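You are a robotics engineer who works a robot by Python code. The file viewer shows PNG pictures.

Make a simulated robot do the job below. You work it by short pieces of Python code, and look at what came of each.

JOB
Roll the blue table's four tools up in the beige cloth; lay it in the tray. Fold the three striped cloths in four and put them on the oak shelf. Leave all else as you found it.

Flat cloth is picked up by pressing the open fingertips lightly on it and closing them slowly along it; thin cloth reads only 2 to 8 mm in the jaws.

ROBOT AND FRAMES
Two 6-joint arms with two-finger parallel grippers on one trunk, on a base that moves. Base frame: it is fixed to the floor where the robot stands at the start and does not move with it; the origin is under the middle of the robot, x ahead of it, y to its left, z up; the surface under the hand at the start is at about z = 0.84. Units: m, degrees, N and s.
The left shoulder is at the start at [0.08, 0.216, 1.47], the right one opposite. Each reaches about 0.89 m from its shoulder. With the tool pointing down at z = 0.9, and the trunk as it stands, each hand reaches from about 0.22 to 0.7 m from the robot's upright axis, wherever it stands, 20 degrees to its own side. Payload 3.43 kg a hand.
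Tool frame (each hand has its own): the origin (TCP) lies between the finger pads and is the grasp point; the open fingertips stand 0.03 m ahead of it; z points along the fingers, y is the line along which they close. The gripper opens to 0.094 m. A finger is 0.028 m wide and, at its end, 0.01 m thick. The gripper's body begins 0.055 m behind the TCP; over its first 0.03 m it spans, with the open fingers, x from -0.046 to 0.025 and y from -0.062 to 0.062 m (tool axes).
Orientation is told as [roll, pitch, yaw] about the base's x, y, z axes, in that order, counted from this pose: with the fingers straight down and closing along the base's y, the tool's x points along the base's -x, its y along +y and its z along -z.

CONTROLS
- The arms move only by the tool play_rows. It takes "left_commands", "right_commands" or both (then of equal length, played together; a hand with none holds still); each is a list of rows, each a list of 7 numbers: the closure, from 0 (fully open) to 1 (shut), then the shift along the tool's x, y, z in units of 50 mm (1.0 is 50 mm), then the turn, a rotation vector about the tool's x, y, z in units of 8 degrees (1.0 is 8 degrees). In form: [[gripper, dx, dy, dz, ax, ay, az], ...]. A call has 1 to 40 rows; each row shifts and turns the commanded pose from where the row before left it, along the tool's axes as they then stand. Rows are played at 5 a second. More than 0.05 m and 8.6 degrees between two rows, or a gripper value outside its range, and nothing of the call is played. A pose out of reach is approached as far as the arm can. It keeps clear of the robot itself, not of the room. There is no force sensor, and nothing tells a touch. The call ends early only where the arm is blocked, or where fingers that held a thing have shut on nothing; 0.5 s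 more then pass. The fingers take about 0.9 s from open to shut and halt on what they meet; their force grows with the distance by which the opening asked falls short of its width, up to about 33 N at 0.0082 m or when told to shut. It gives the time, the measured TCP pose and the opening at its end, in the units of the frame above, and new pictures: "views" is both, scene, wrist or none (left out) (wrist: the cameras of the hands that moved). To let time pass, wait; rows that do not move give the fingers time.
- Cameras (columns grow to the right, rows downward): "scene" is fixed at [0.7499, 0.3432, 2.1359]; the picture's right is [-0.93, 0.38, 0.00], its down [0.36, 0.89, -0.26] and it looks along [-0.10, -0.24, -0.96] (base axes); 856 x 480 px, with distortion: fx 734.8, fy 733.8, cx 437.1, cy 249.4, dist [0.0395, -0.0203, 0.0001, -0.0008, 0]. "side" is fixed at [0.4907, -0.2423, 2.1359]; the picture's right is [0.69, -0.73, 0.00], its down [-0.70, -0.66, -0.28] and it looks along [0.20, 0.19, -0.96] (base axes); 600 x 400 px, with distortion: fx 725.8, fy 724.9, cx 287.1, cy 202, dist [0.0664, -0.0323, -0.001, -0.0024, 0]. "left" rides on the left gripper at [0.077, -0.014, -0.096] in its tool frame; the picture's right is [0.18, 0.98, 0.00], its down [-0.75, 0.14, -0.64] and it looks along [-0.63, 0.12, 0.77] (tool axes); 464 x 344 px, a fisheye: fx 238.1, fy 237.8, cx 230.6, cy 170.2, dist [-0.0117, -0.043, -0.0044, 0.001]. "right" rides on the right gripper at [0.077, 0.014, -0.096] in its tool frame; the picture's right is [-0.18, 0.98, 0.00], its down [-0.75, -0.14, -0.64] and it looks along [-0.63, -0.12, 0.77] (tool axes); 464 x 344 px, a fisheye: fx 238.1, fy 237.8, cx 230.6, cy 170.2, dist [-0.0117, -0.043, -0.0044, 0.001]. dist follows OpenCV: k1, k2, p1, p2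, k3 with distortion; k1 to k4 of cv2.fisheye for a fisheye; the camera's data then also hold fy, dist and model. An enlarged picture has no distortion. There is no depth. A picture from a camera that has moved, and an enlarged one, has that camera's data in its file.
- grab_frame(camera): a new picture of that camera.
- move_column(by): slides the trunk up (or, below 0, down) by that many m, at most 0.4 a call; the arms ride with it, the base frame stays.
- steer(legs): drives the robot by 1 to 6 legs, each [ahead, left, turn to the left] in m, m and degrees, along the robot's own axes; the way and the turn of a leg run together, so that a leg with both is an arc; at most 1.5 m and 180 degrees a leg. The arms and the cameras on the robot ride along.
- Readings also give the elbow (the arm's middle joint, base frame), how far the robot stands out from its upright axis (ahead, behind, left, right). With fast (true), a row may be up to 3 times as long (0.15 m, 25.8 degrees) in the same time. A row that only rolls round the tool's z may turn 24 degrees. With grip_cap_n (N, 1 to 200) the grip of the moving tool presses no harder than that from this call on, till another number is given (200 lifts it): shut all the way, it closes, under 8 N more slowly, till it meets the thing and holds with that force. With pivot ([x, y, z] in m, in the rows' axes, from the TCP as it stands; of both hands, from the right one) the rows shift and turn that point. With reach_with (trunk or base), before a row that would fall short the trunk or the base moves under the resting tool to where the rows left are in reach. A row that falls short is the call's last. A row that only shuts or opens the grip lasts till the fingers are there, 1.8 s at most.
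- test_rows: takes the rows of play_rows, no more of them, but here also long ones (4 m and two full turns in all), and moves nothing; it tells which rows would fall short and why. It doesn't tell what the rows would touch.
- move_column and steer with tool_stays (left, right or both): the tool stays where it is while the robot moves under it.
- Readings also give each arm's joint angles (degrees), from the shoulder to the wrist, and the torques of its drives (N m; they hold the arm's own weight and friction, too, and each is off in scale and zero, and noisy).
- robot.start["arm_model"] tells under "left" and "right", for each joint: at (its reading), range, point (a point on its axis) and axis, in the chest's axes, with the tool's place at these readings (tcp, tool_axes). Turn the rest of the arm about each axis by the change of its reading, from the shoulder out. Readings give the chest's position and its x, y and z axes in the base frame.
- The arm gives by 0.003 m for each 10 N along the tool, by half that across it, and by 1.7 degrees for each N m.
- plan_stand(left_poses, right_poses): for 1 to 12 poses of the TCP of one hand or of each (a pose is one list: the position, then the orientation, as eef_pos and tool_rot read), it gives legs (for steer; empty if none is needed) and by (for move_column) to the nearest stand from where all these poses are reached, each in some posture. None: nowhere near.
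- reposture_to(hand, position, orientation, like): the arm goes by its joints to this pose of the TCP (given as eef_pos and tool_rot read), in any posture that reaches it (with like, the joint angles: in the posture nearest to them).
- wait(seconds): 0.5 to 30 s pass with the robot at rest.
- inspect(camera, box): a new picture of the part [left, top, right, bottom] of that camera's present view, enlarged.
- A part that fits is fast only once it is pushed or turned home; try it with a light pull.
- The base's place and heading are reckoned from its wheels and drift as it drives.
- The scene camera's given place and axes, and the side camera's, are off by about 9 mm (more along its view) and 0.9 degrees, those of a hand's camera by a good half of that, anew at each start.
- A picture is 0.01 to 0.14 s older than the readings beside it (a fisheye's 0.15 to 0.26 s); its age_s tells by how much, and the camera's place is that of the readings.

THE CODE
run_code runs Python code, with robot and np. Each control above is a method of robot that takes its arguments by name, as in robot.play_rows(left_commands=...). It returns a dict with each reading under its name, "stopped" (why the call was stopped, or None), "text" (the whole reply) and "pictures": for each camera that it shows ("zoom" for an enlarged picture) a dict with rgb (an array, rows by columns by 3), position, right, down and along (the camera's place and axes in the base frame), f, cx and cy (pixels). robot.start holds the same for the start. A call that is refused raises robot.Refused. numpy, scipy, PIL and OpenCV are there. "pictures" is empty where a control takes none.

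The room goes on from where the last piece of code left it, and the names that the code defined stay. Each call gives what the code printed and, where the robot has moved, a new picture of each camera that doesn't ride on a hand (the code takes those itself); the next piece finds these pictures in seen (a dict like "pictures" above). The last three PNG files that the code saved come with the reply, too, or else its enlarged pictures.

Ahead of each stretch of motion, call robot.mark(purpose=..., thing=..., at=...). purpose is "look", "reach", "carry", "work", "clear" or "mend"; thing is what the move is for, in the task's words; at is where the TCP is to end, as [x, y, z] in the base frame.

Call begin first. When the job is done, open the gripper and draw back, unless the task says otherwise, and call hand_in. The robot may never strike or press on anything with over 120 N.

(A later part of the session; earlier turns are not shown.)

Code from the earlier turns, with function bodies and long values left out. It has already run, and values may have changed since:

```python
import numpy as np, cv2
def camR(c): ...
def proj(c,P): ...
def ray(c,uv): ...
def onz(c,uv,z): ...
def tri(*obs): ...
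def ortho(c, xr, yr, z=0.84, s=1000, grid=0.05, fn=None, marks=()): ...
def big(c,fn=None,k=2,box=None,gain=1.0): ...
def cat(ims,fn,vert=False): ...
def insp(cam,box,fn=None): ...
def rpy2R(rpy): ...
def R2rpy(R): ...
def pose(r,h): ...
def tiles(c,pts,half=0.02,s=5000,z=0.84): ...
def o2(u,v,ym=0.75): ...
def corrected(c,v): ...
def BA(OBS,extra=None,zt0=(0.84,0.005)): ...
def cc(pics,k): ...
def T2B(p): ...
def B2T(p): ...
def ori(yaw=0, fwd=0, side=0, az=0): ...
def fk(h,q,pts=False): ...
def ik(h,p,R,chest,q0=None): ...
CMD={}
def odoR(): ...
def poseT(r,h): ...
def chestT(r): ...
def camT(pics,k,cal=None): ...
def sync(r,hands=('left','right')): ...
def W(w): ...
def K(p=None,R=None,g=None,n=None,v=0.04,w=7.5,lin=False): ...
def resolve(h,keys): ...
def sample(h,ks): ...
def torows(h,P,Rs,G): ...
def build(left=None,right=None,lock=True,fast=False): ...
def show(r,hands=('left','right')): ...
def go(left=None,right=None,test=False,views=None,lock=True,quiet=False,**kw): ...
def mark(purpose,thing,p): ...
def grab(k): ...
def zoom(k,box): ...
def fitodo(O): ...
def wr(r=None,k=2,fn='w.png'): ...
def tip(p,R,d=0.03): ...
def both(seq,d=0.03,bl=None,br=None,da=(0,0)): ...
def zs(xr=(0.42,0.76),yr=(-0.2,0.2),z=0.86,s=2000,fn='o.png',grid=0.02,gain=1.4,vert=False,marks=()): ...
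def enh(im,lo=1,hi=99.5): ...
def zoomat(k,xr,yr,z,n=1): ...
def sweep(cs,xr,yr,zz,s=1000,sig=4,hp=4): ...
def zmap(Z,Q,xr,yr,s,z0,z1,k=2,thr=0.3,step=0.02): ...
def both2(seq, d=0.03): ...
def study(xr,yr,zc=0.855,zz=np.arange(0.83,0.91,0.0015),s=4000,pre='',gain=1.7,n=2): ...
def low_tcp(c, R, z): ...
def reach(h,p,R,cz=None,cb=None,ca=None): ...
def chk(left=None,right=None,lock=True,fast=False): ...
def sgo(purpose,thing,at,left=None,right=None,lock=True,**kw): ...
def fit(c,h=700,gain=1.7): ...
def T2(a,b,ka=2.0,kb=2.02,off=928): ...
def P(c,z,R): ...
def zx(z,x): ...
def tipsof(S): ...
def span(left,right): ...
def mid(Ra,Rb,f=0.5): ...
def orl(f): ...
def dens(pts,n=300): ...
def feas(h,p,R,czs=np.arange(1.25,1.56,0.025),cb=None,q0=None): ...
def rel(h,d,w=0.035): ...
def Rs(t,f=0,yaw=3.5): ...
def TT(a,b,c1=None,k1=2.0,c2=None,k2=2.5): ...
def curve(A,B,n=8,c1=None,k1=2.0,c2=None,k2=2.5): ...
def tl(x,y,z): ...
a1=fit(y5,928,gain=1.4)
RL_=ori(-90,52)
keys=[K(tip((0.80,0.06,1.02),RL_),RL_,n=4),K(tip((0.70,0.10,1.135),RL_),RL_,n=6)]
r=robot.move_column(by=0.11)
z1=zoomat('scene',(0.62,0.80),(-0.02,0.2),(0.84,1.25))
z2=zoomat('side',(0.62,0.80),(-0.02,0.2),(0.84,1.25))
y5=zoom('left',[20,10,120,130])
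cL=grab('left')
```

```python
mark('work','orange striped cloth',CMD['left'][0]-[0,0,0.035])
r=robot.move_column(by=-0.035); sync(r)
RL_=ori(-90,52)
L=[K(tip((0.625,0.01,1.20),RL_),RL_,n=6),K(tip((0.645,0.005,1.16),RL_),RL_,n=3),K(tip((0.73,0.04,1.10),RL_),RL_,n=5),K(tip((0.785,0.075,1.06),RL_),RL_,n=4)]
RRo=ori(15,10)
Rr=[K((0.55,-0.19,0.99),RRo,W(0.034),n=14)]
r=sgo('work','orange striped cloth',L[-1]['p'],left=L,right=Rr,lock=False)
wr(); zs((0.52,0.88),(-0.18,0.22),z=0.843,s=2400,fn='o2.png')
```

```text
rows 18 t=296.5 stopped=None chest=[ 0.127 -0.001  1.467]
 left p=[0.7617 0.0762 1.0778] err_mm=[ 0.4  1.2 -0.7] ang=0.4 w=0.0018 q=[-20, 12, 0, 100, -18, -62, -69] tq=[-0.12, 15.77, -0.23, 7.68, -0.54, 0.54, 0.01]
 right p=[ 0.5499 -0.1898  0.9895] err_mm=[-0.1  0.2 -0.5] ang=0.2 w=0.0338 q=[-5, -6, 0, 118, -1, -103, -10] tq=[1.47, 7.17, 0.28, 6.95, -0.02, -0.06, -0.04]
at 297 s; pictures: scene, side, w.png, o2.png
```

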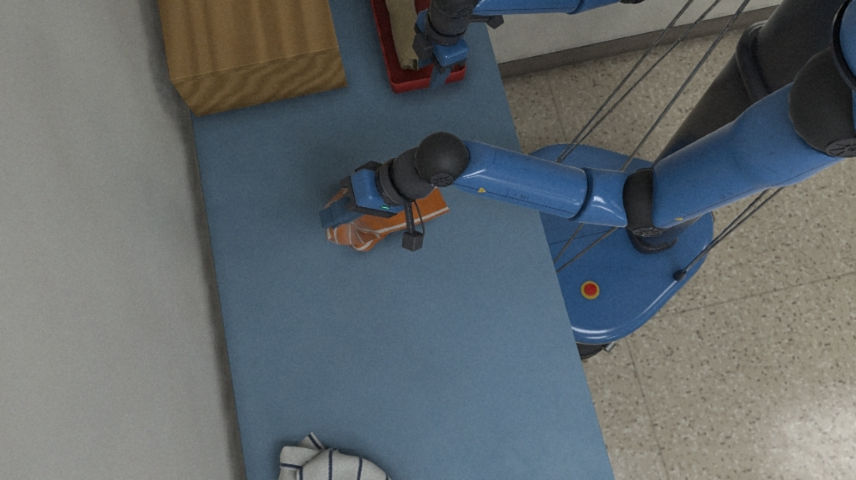

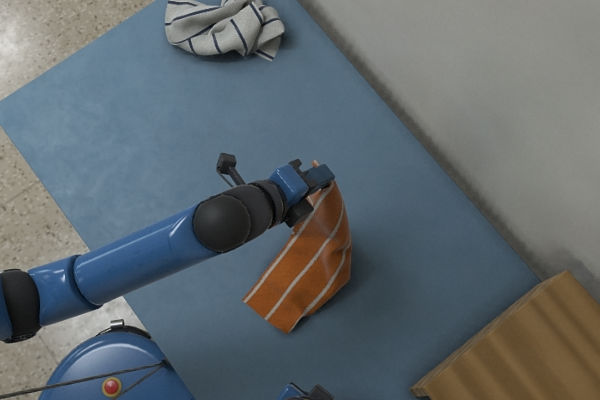

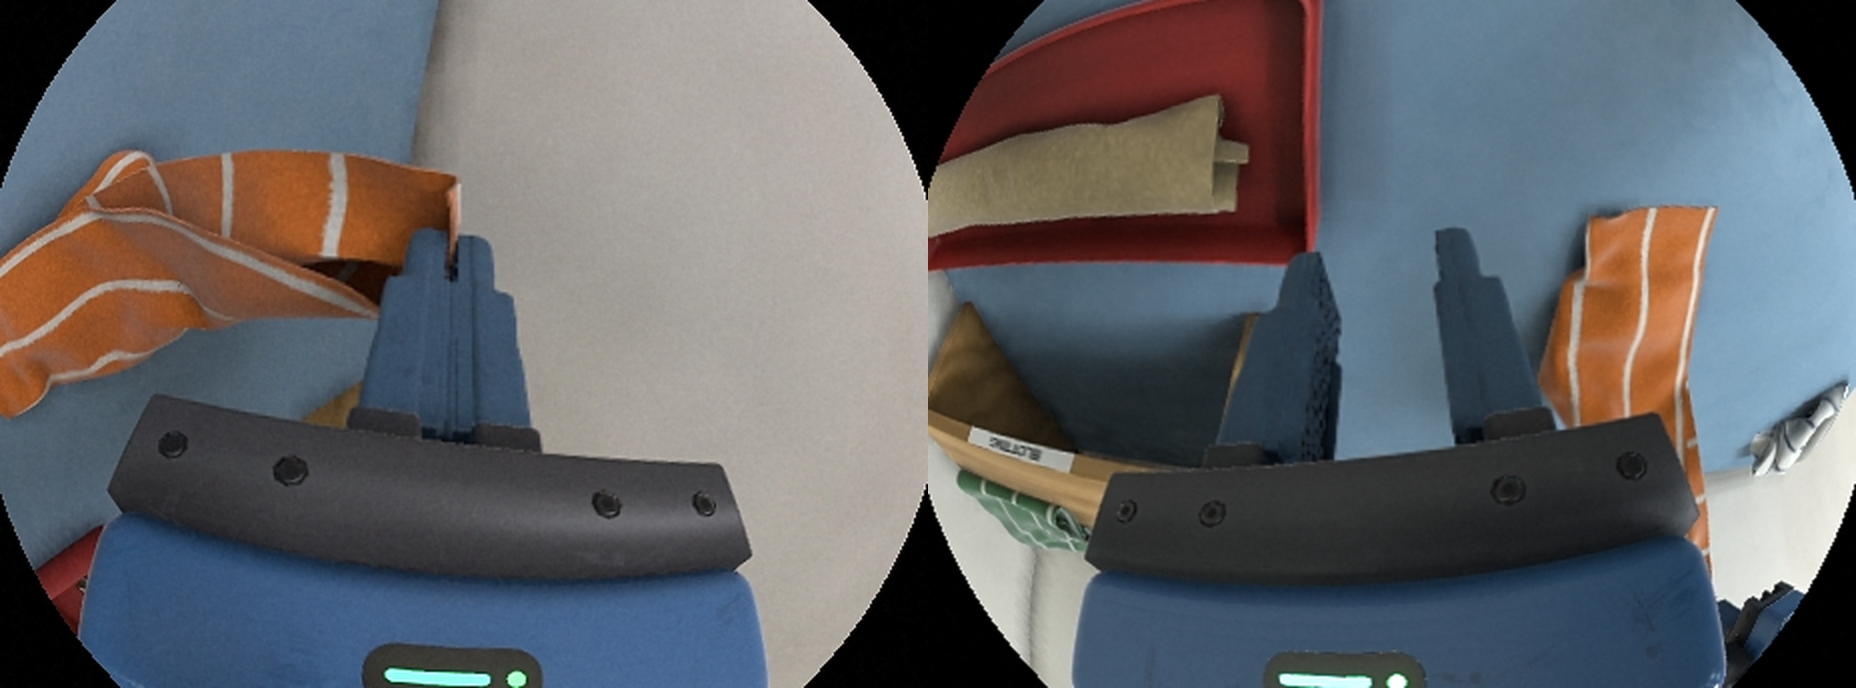

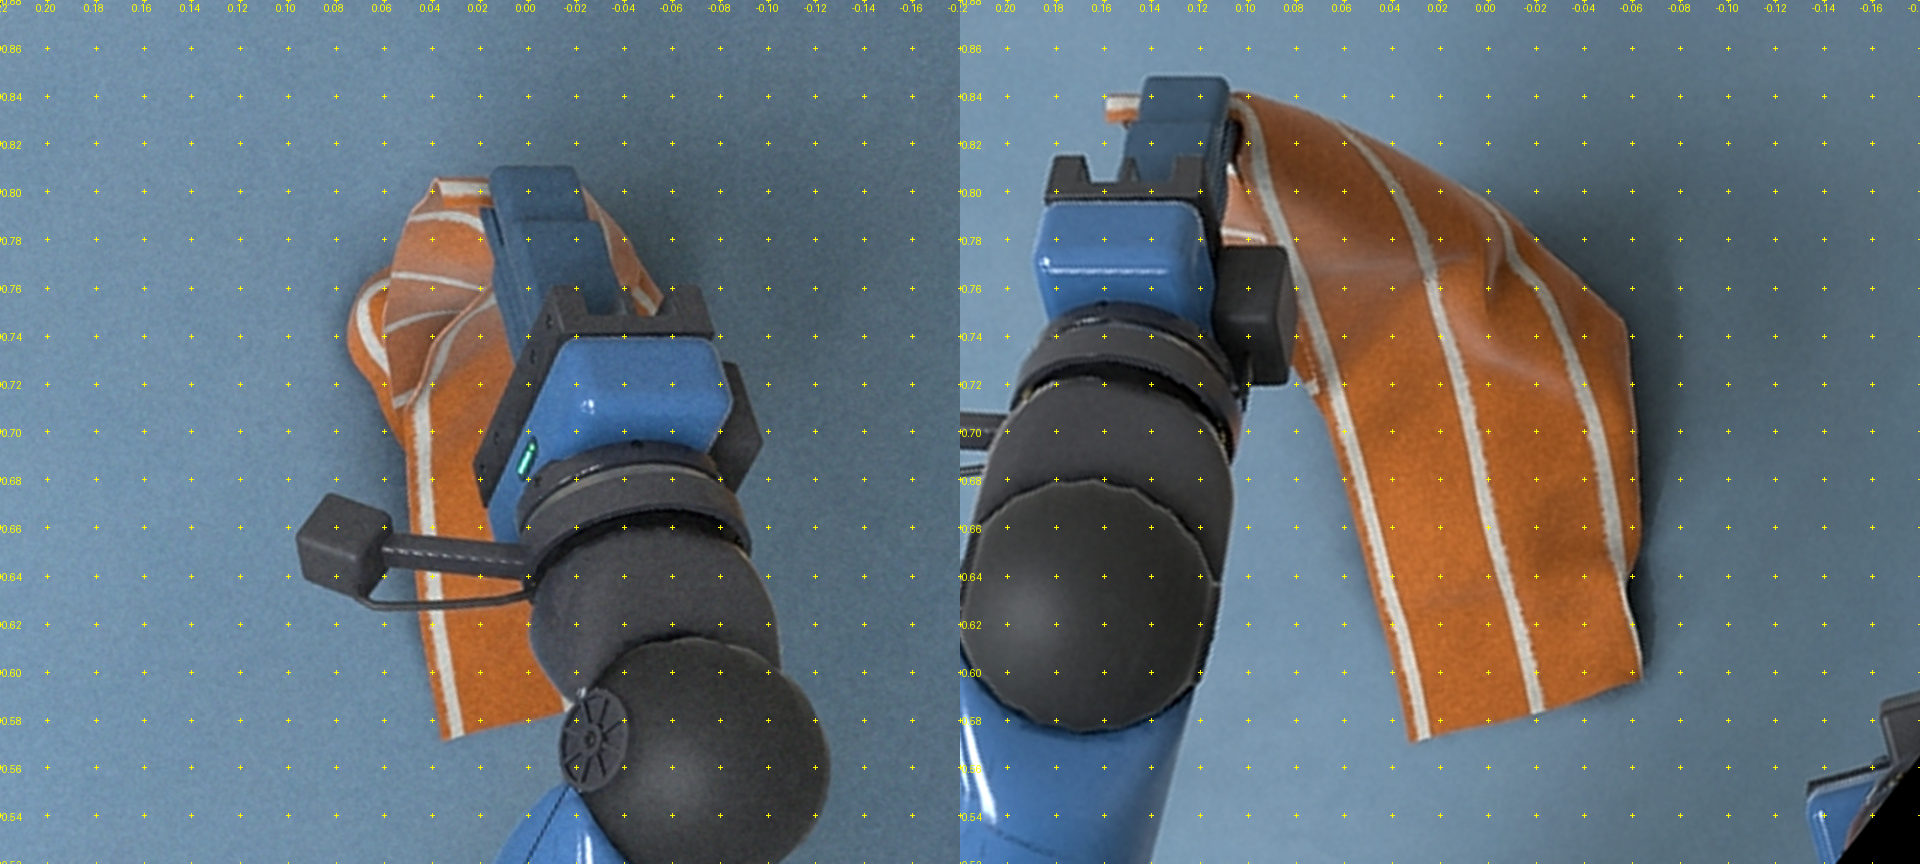

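```python
D=np.array([0.5712,0.034]); u=np.array([0.982,0.19]); n=np.array([0.19,-0.982])
c=D+0.012*u+0.019*n; Rp=ori(11,0)
RL2=ori(-115,50,az=-42)
L=[K(tip((0.785,0.08,1.06),RL2),RL2,n=6)]
Rr=[K((0.56,-0.13,0.965),mid(CMD['right'][1],Rp,0.4),n=4),K(P(c,0.862,Rp),Rp,W(0.03),n=7)]
r=sgo('reach','orange striped cloth',Rr[-1]['p'],left=L,right=Rr,lock=False)
z1=zoom('right',[150,50,320,190]); cat([fit(z1,900,gain=1.4),ortho(z1,(0.55,0.65),(-0.04,0.06),z=0.841,s=9000,grid=0.01)],'z.png')
```

```text
rows 11 t=299.8 stopped=None chest=[ 0.127 -0.001  1.467]
 left p=[0.7688 0.0962 1.0793] err_mm=[0.8 0.8 0. ] ang=0.2 w=0.0018 q=[-2, 16, 0, 95, 31, -72, -112] tq=[-0.33, 17.03, -0.05, 6.97, 0.71, 0.43, -0.09]
 right p=[0.586  0.0182 0.8916] err_mm=[-0.6  0.6 -0.4] ang=0.2 w=0.0308 q=[-32, 15, 0, 77, 0, -92, 21] tq=[1.64, 12.5, 0.38, 7.28, 0.0, -0.27, -0.06]
(464, 464) k=1.940
at 300 s; pictures: scene, side, z.png
```

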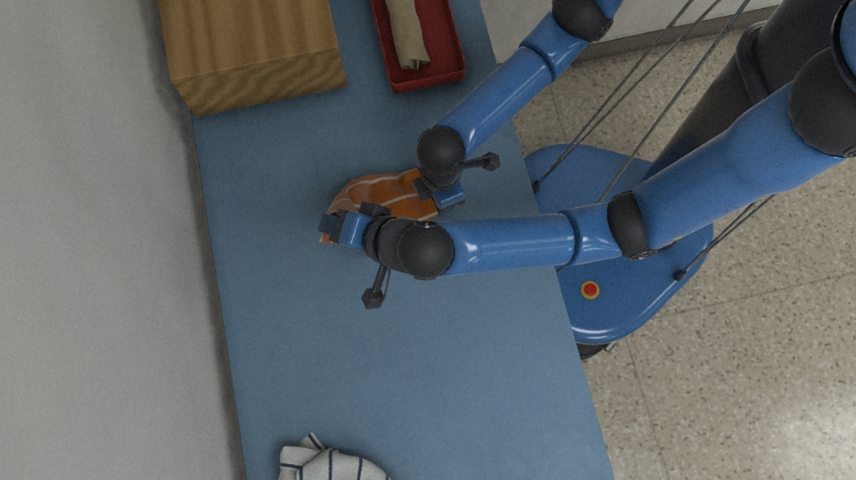

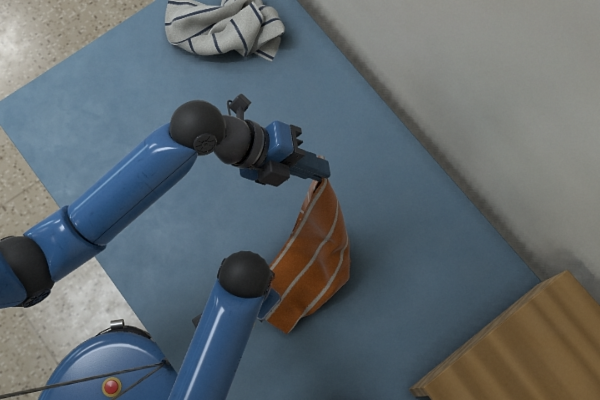

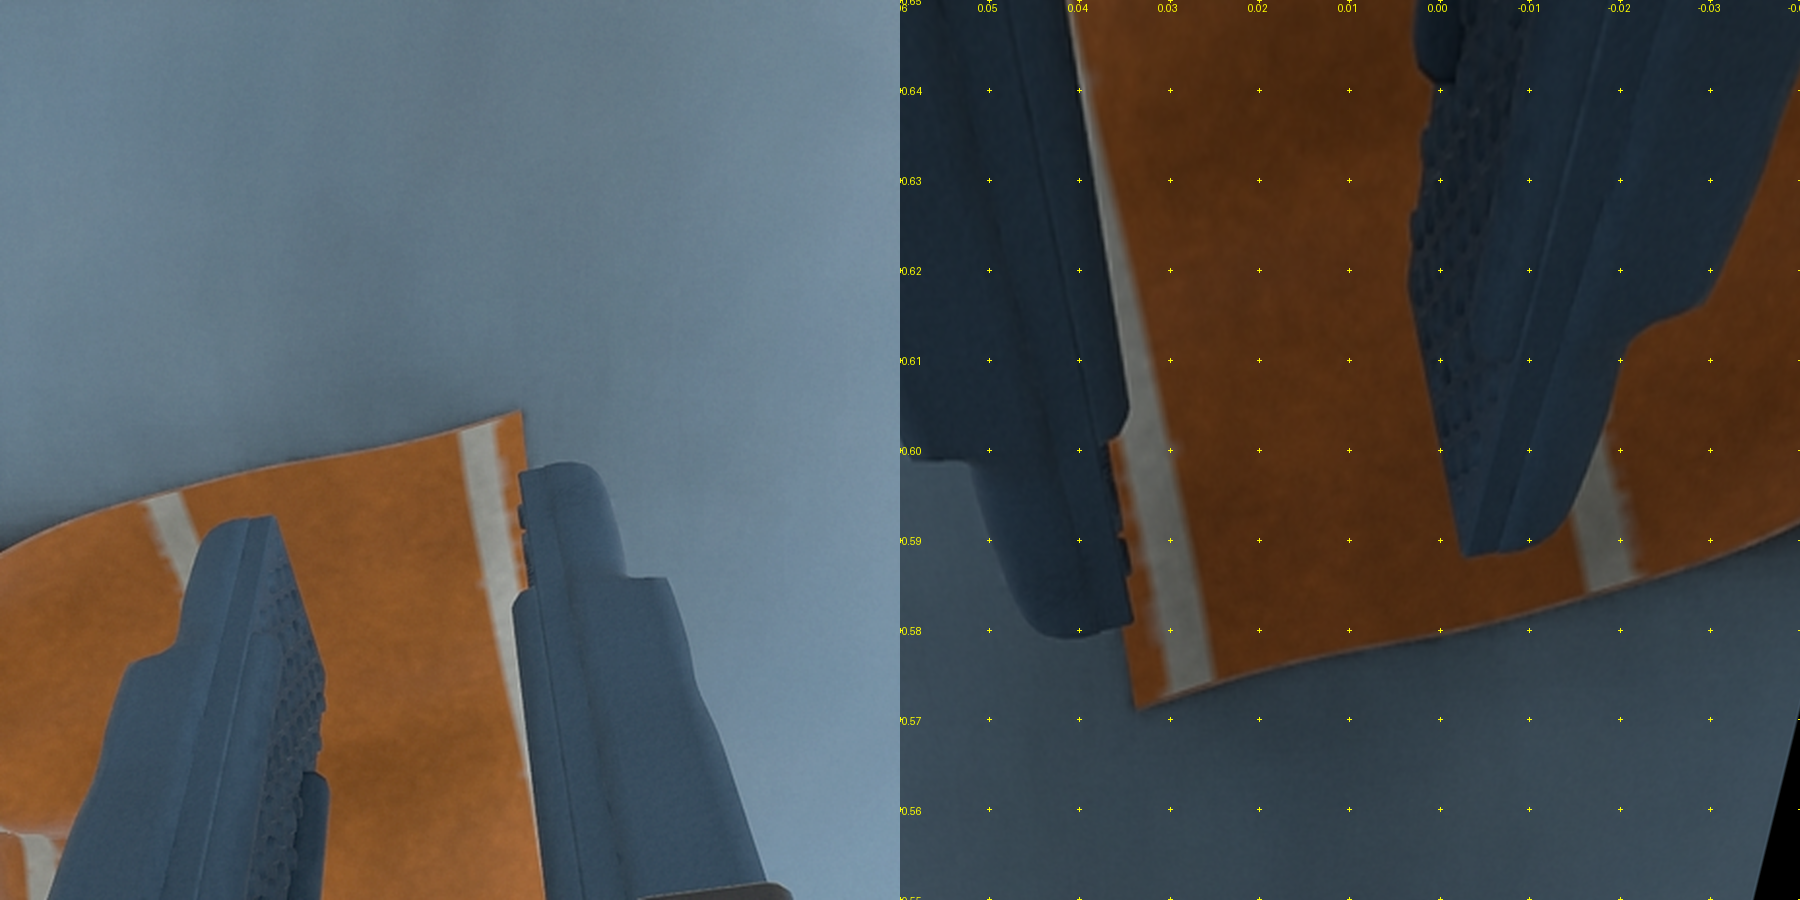

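```python
c=D+0.012*u+0.0195*n+np.array([0.0005,-0.0006])
keys=[K(P(c,0.849,Rp),Rp,n=2),K(P(c,0.8395,Rp),Rp,n=2)]
r=sgo('reach','orange striped cloth',keys[-1]['p'],right=keys)
ez=(poseT(r,'right')[0]-CMD['right'][0])[2]+0.0004; print('press',ez)
zc=0.8395-max(0,0.0016-ez)
r=go(right=[K(P(c+0.004*n,zc,Rp),Rp,1.0,n=7),K(n=1)])
z1=zoom('right',[150,50,320,190]); fit(z1,900,gain=1.4).save('z.png')
```

```text
rows 4 t=301.3 stopped=None chest=[ 0.126 -0.001  1.467]
 right p=[0.5865 0.0173 0.8714] err_mm=[-0.7  0.8  1.9] ang=0.1 w=0.0296 q=[-32, 15, 0, 72, 0, -88, 20] tq=[1.59, 11.12, 0.28, 5.21, 0.03, 0.04, -0.02]
press 0.002299999999999902
rows 8 t=304.8 stopped=None chest=[ 0.126 -0.001  1.467]
 right p=[0.5873 0.0136 0.8715] err_mm=[-0.7  1.   2. ] ang=0.2 w=0.0014 q=[-31, 15, 0, 73, 0, -88, 20] tq=[2.3, 11.31, 0.29, 5.32, -0.13, -0.16, -0.07]
(464, 464) k=1.940
at 305 s; pictures: scene, side, z.png
```

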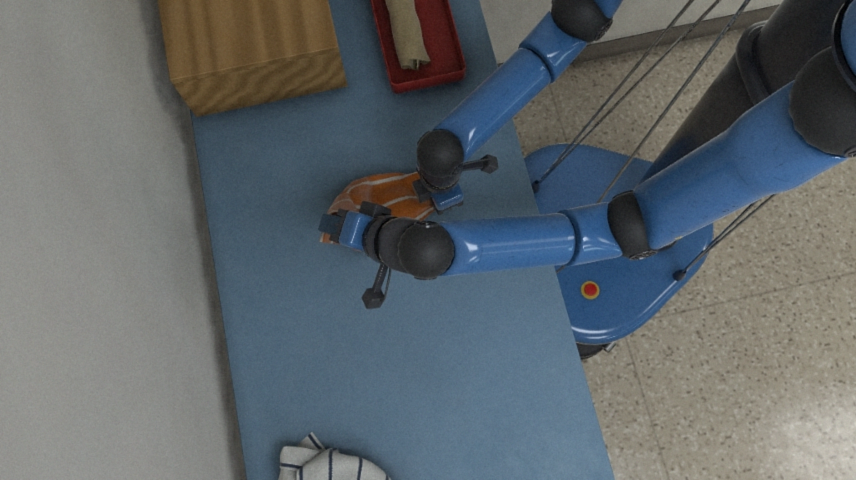

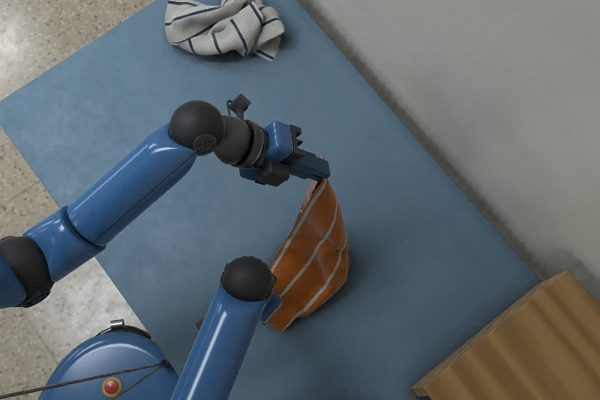

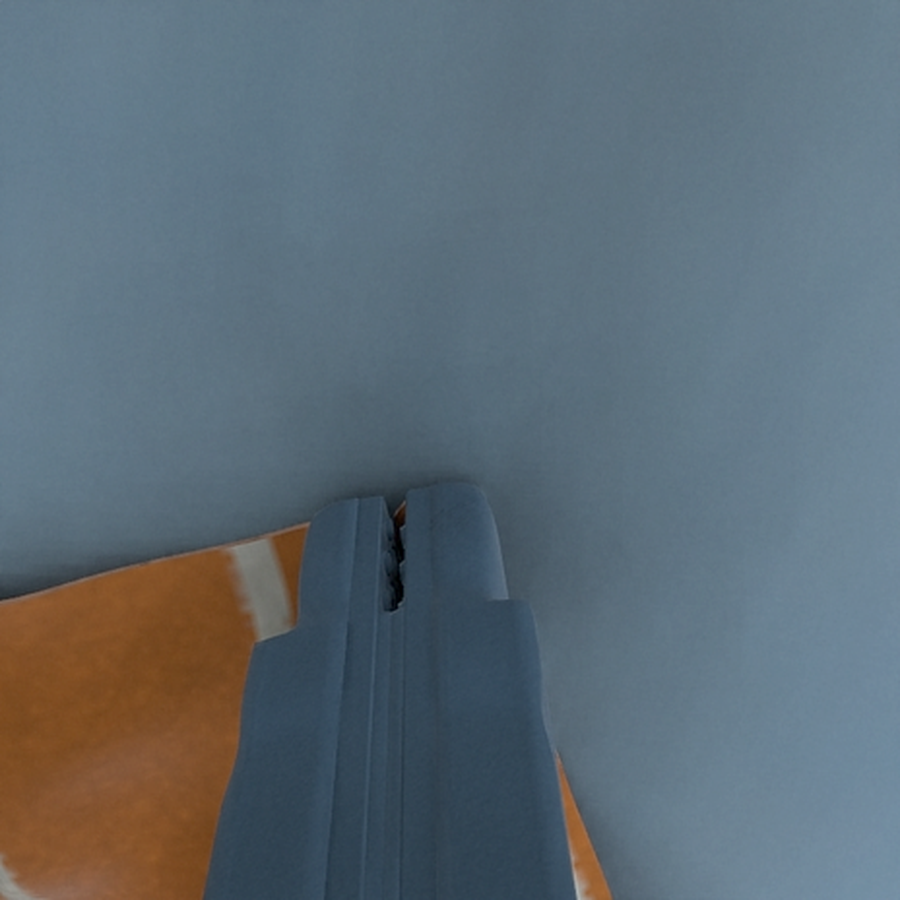

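```python
RLh=ori(-90,46); RRh=ori(90,42)
feas('left',tip((0.61,0.266,1.185),RLh),RLh); feas('right',tip((0.61,-0.074,1.17),RRh),RRh)
pl=[(0.765,0.12,1.075),(0.69,0.215,1.13),(0.61,0.266,1.185)]
pr=[(0.585,0.0,0.90),(0.595,-0.05,1.04),(0.61,-0.074,1.17)]
Ra,Rb=CMD['left'][1],CMD['right'][1]
L=[K(tip(p,mid(Ra,RLh,f)),mid(Ra,RLh,f),n=n_) for p,f,n_ in zip(pl,(0.2,0.65,1),(4,7,7))]
Rr=[K(tip(p,mid(Rb,RRh,f)),mid(Rb,RRh,f),n=n_) for p,f,n_ in zip(pr,(0.15,0.6,1),(4,7,7))]
span(L,Rr)
r=sgo('work','orange striped cloth',L[-1]['p'],left=L,right=Rr)
def look2():
    global z1,z2
    z1=zoomat('scene',(0.54,0.68),(-0.11,0.3),(0.87,1.2)); z2=zoomat('side',(0.54,0.68),(-0.11,0.3),(0.87,1.2))
    cat([fit(z1,958).crop((450,0,1250,958)),fit(z2,792)],'z.png'); wr()
look2()
```

```text
left [0.588 0.266 1.206] (np.float64(1.5), np.float64(1.55))
right [ 0.59  -0.074  1.192] (np.float64(1.45), np.float64(1.55))
span [0.297 0.29  0.284 0.278 0.273 0.271 0.272 0.276 0.282 0.289 0.296 0.301 0.308 0.314 0.321 0.328 0.334 0.34 ]
rows 18 t=309.4 stopped=None chest=[ 0.126 -0.001  1.467]
 left p=[0.5895 0.2663 1.2049] err_mm=[ 1.1  0.3 -0.9] ang=0.3 w=0.0018 q=[12, -1, 0, 147, 9, -100, -97] tq=[-0.25, 9.0, -0.17, 5.69, 0.19, 0.58, -0.05]
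 right p=[ 0.5893 -0.0744  1.1924] err_mm=[-0.6 -0.4  0.1] ang=0.2 w=0.0014 q=[-30, 5, 0, 139, -20, -105, -72] tq=[1.74, 9.23, 0.2, 5.7, -0.24, 0.49, -0.1]
(856, 479) k=2.000
(600, 396) k=2.000
at 311 s; pictures: scene, side, z.png, w.png
```

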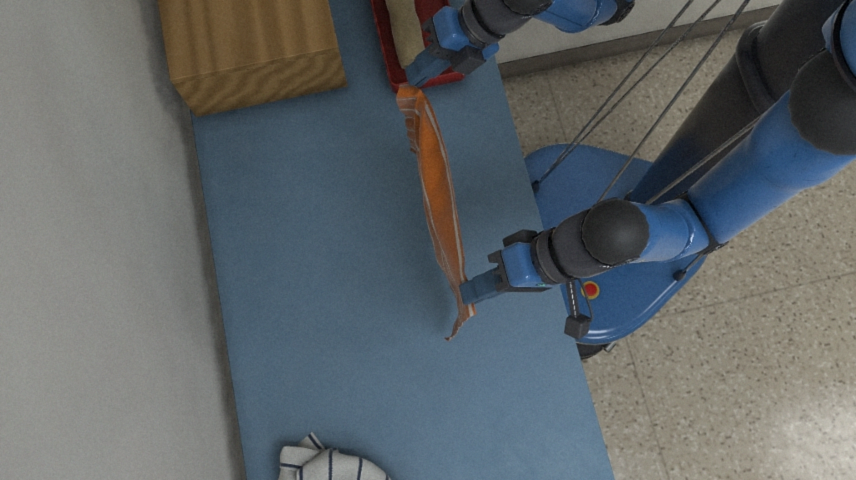

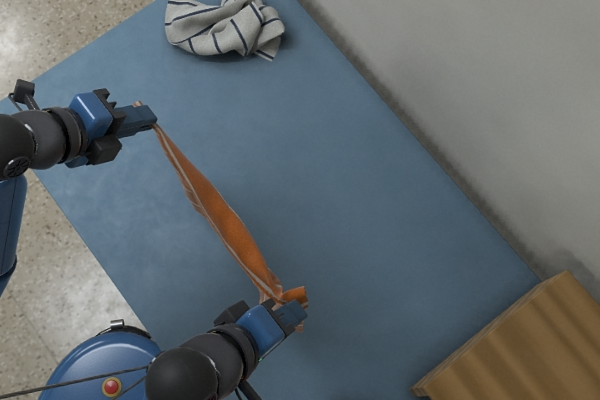

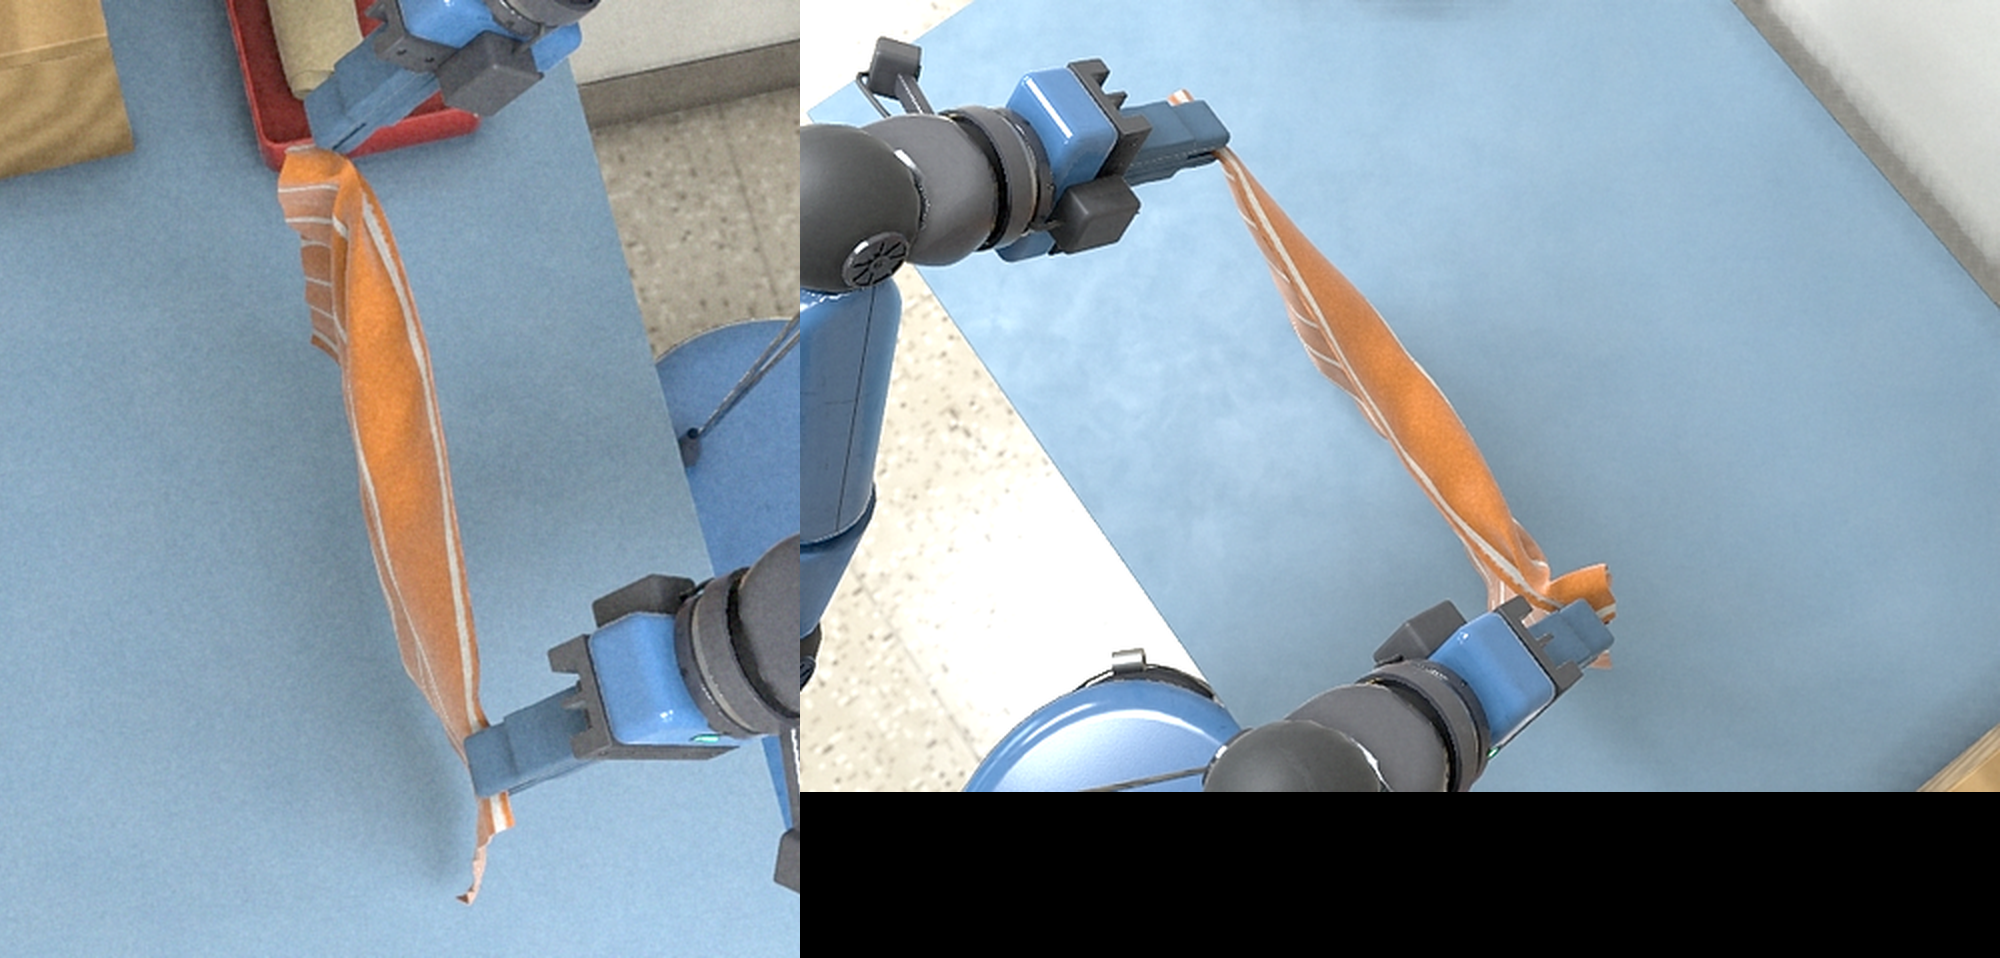

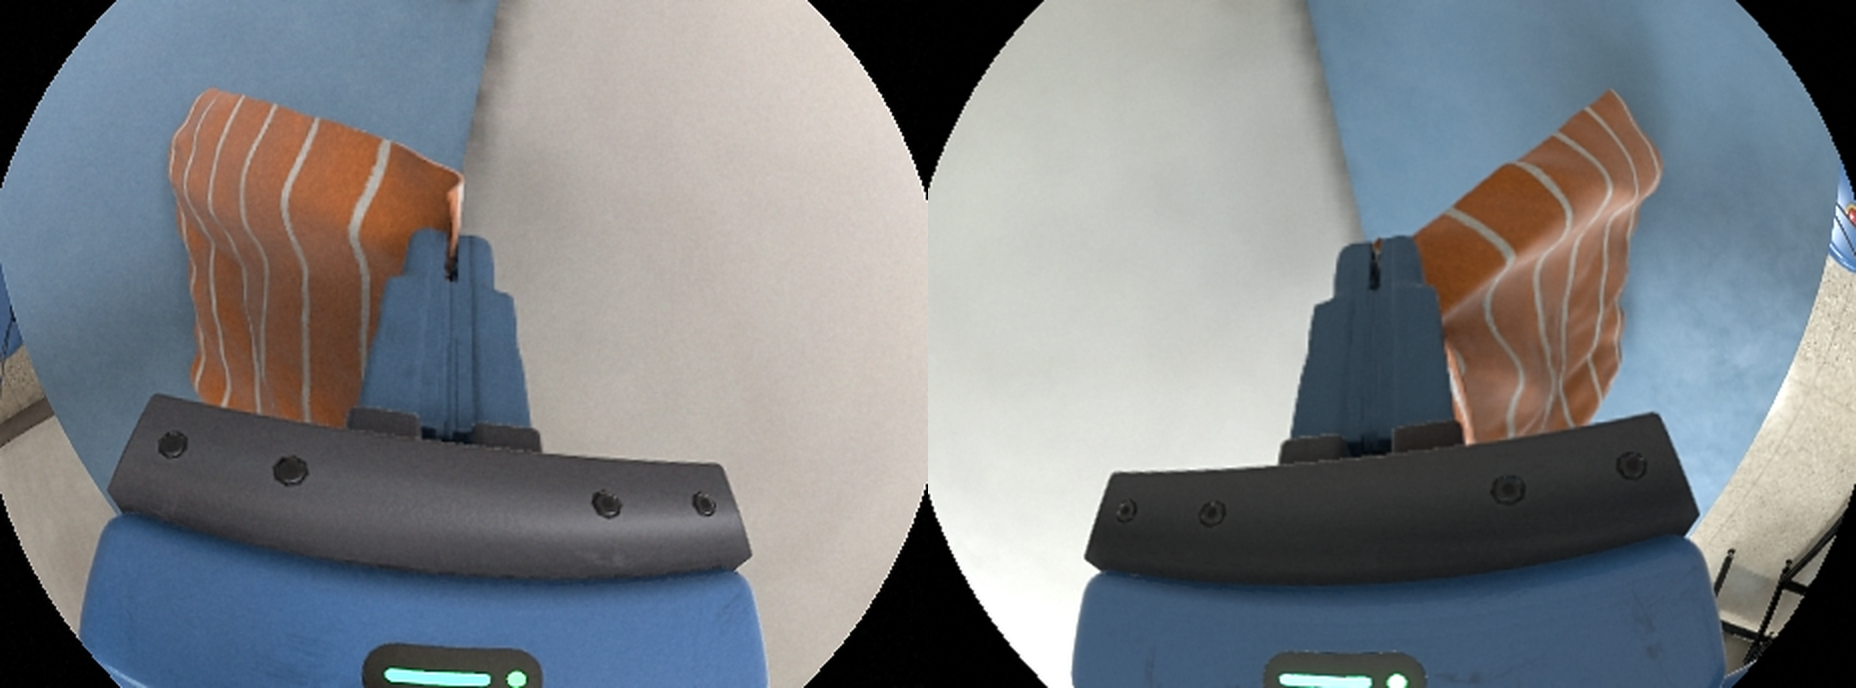

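```python
cL=grab('left'); cR=grab('right')
print(TT((210,90),(460+450,899),cL,2.0,z1,2.0)); print(TT((1612-928,89),(312+450,343),cR,2.0,z1,2.0))
```

```text
(array([0.6197, 0.285 , 0.9403]), 0.0023)
(array([ 0.6246, -0.0803,  0.8927]), 0.0005)
at 312 s; pictures: none, as the robot has not moved
```

```python
y5=zoom('left',[70,25,150,105]); y2=zoom('scene',[425,300,490,350]); cat([fit(y5,928),fit(y2,560)],'z.png')
```

```text
(464, 464) k=2.000
(856, 479) k=1.169
at 312 s; pictures: z.png
```

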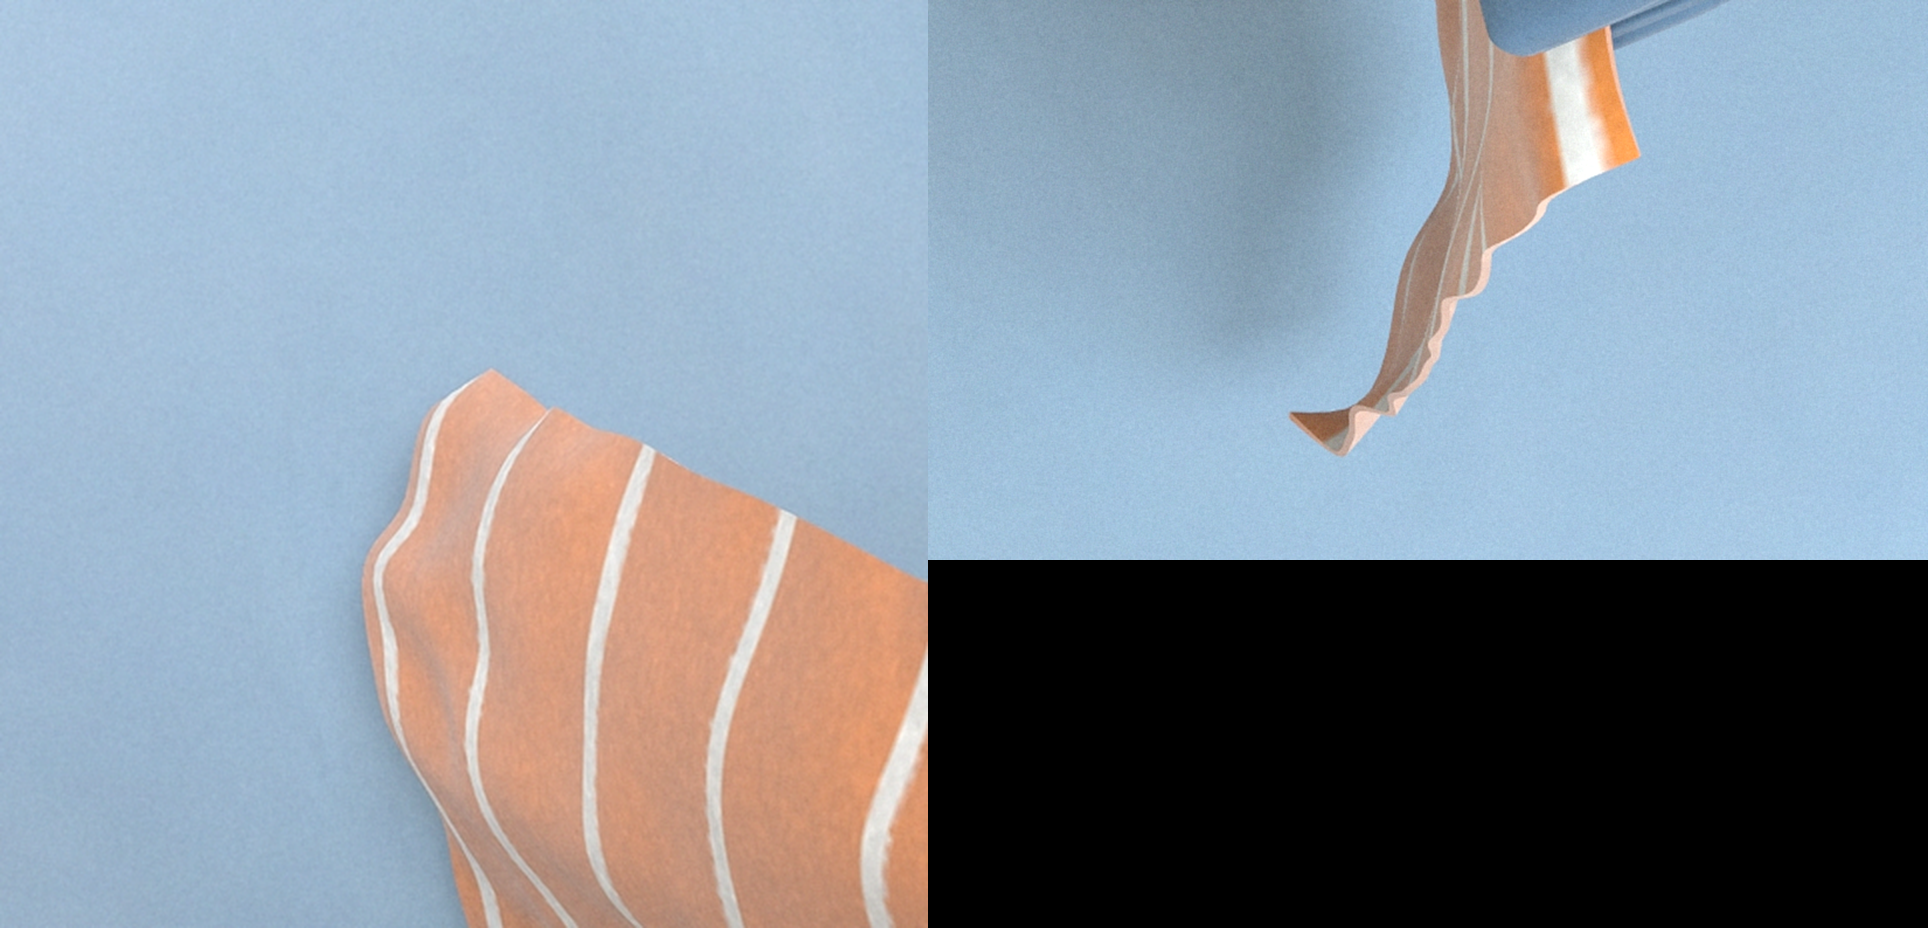

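```python
def two(seq):
    L=[];Rr=[]
    for pl,pr,t,n_ in seq:
        a=ori(-90,t); b=ori(90,t); L.append(K(tip(pl,a),a,n=n_)); Rr.append(K(tip(pr,b),b,n=n_))
    return dict(left=L,right=Rr)
kw=two([((0.595,0.268,1.15),(0.595,-0.075,1.137),40,3),((0.635,0.269,1.112),(0.635,-0.076,1.10),38,3),((0.725,0.269,1.03),(0.722,-0.076,1.02),33,5),((0.825,0.269,0.938),(0.82,-0.076,0.928),30,6)])
r=sgo('work','orange striped cloth',kw['left'][-1]['p'],**kw)
zs((0.54,0.92),(-0.14,0.36),z=0.841,s=1900,fn='o2.png'); wr()
```

```text
rows 17 left hand would fall short: row 1 (row 1: joint 3 at its end (1 is at the shoulder); short by 0.008 m and 1.0 degrees; another posture of the arm reaches the last pose; with reach_with the robot looks for a place from which the rows are in reach)
Traceback (most recent call last):
  File "code135", line 7, in <module>
    r=sgo('work','orange striped cloth',kw['left'][-1]['p'],**kw)
  File "code72", line 10, in sgo
    if not chk(left,right,lock,kw.get('fast',False)): raise RuntimeError('not played')
                                                      ^^^^^^^^^^^^^^^^^^^^^^^^^^^^^^^^
RuntimeError: not played
at 312 s; pictures: scene, side
```

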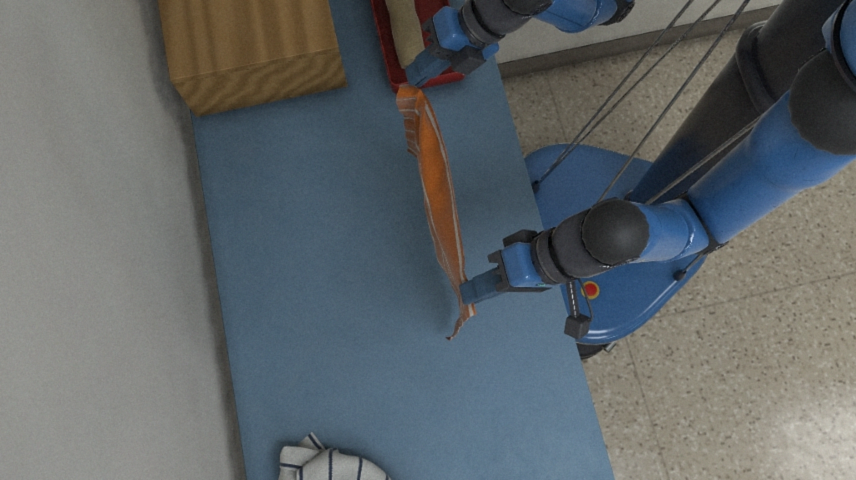

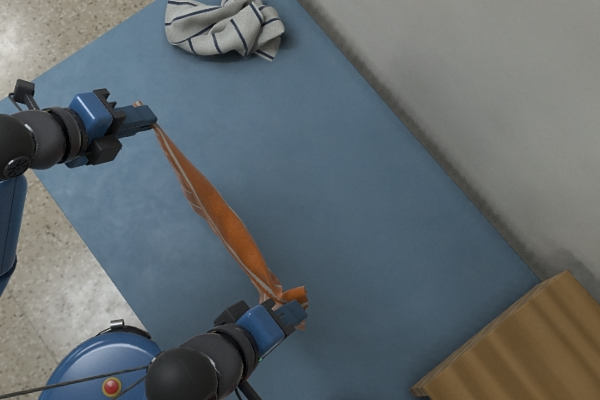

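```python
kw=two([((0.609,0.268,1.15),(0.609,-0.075,1.137),38,3),((0.645,0.269,1.112),(0.645,-0.076,1.10),36,3),((0.735,0.269,1.03),(0.732,-0.076,1.02),33,5),((0.835,0.269,0.938),(0.83,-0.076,0.928),32,6)])
r=sgo('work','orange striped cloth',kw['left'][-1]['p'],**kw)
zs((0.54,0.92),(-0.14,0.36),z=0.841,s=1900,fn='o2.png'); wr()
```

```text
rows 17 t=315.9 stopped=None chest=[ 0.128 -0.001  1.467]
 left p=[0.8205 0.2694 0.9638] err_mm=[1.4 0.4 0.4] ang=0.1 w=0.0018 q=[6, 25, 0, 68, 4, -62, -97] tq=[0.0, 20.33, -0.05, 7.03, 0.03, 0.31, -0.02]
 right p=[ 0.8142 -0.0757  0.9528] err_mm=[ 0.1  0.3 -0.6] ang=0.2 w=0.0014 q=[-16, 27, 0, 63, -10, -60, -71] tq=[1.13, 16.54, 0.35, 7.33, -0.22, 0.47, -0.05]
at 316 s; pictures: scene, side, o2.png, w.png
```

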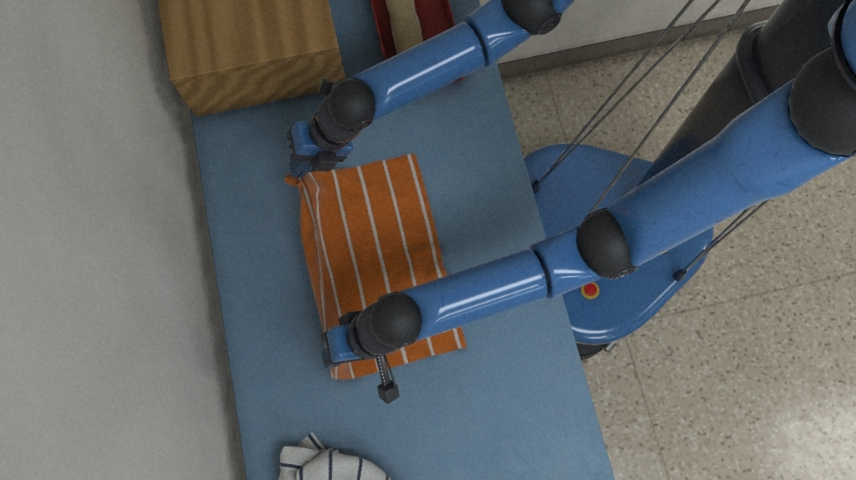

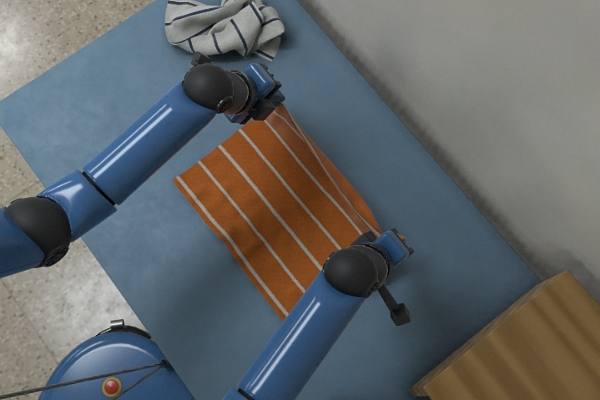

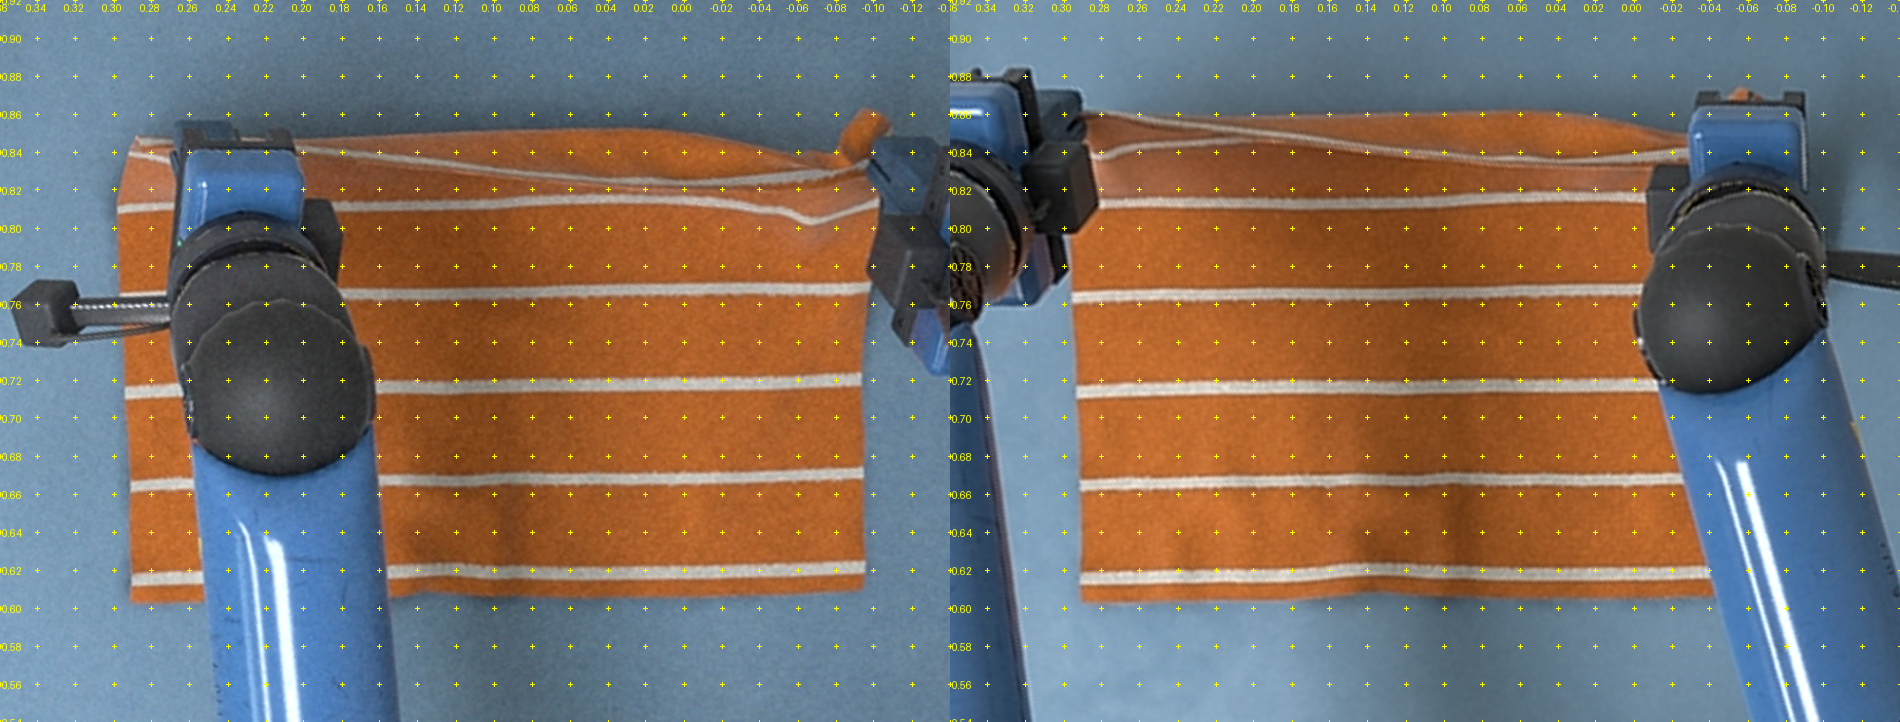

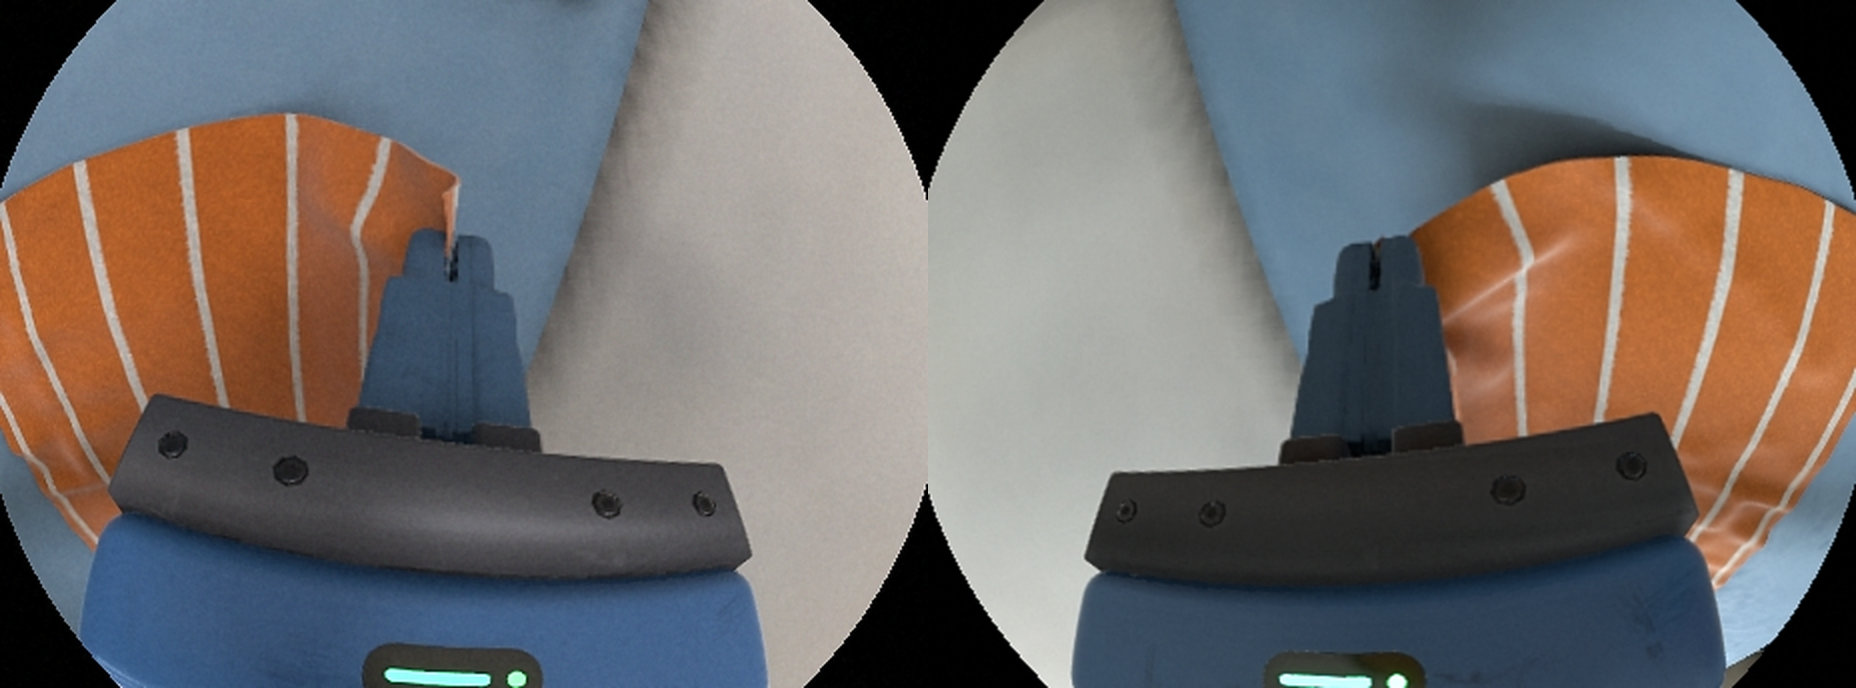

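```python
y2=zoom('scene',[275,155,330,200]); y4=zoom('right',[195,85,285,175]); y3=zoom('side',[365,215,425,265])
cat([fit(y2,600),fit(y3,600)],'z.png'); fit(y4,928).save('z2.png')
```

```text
(856, 479) k=1.253
(600, 396) k=1.515
(464, 464) k=2.000
at 316 s; pictures: z.png, z2.png
```

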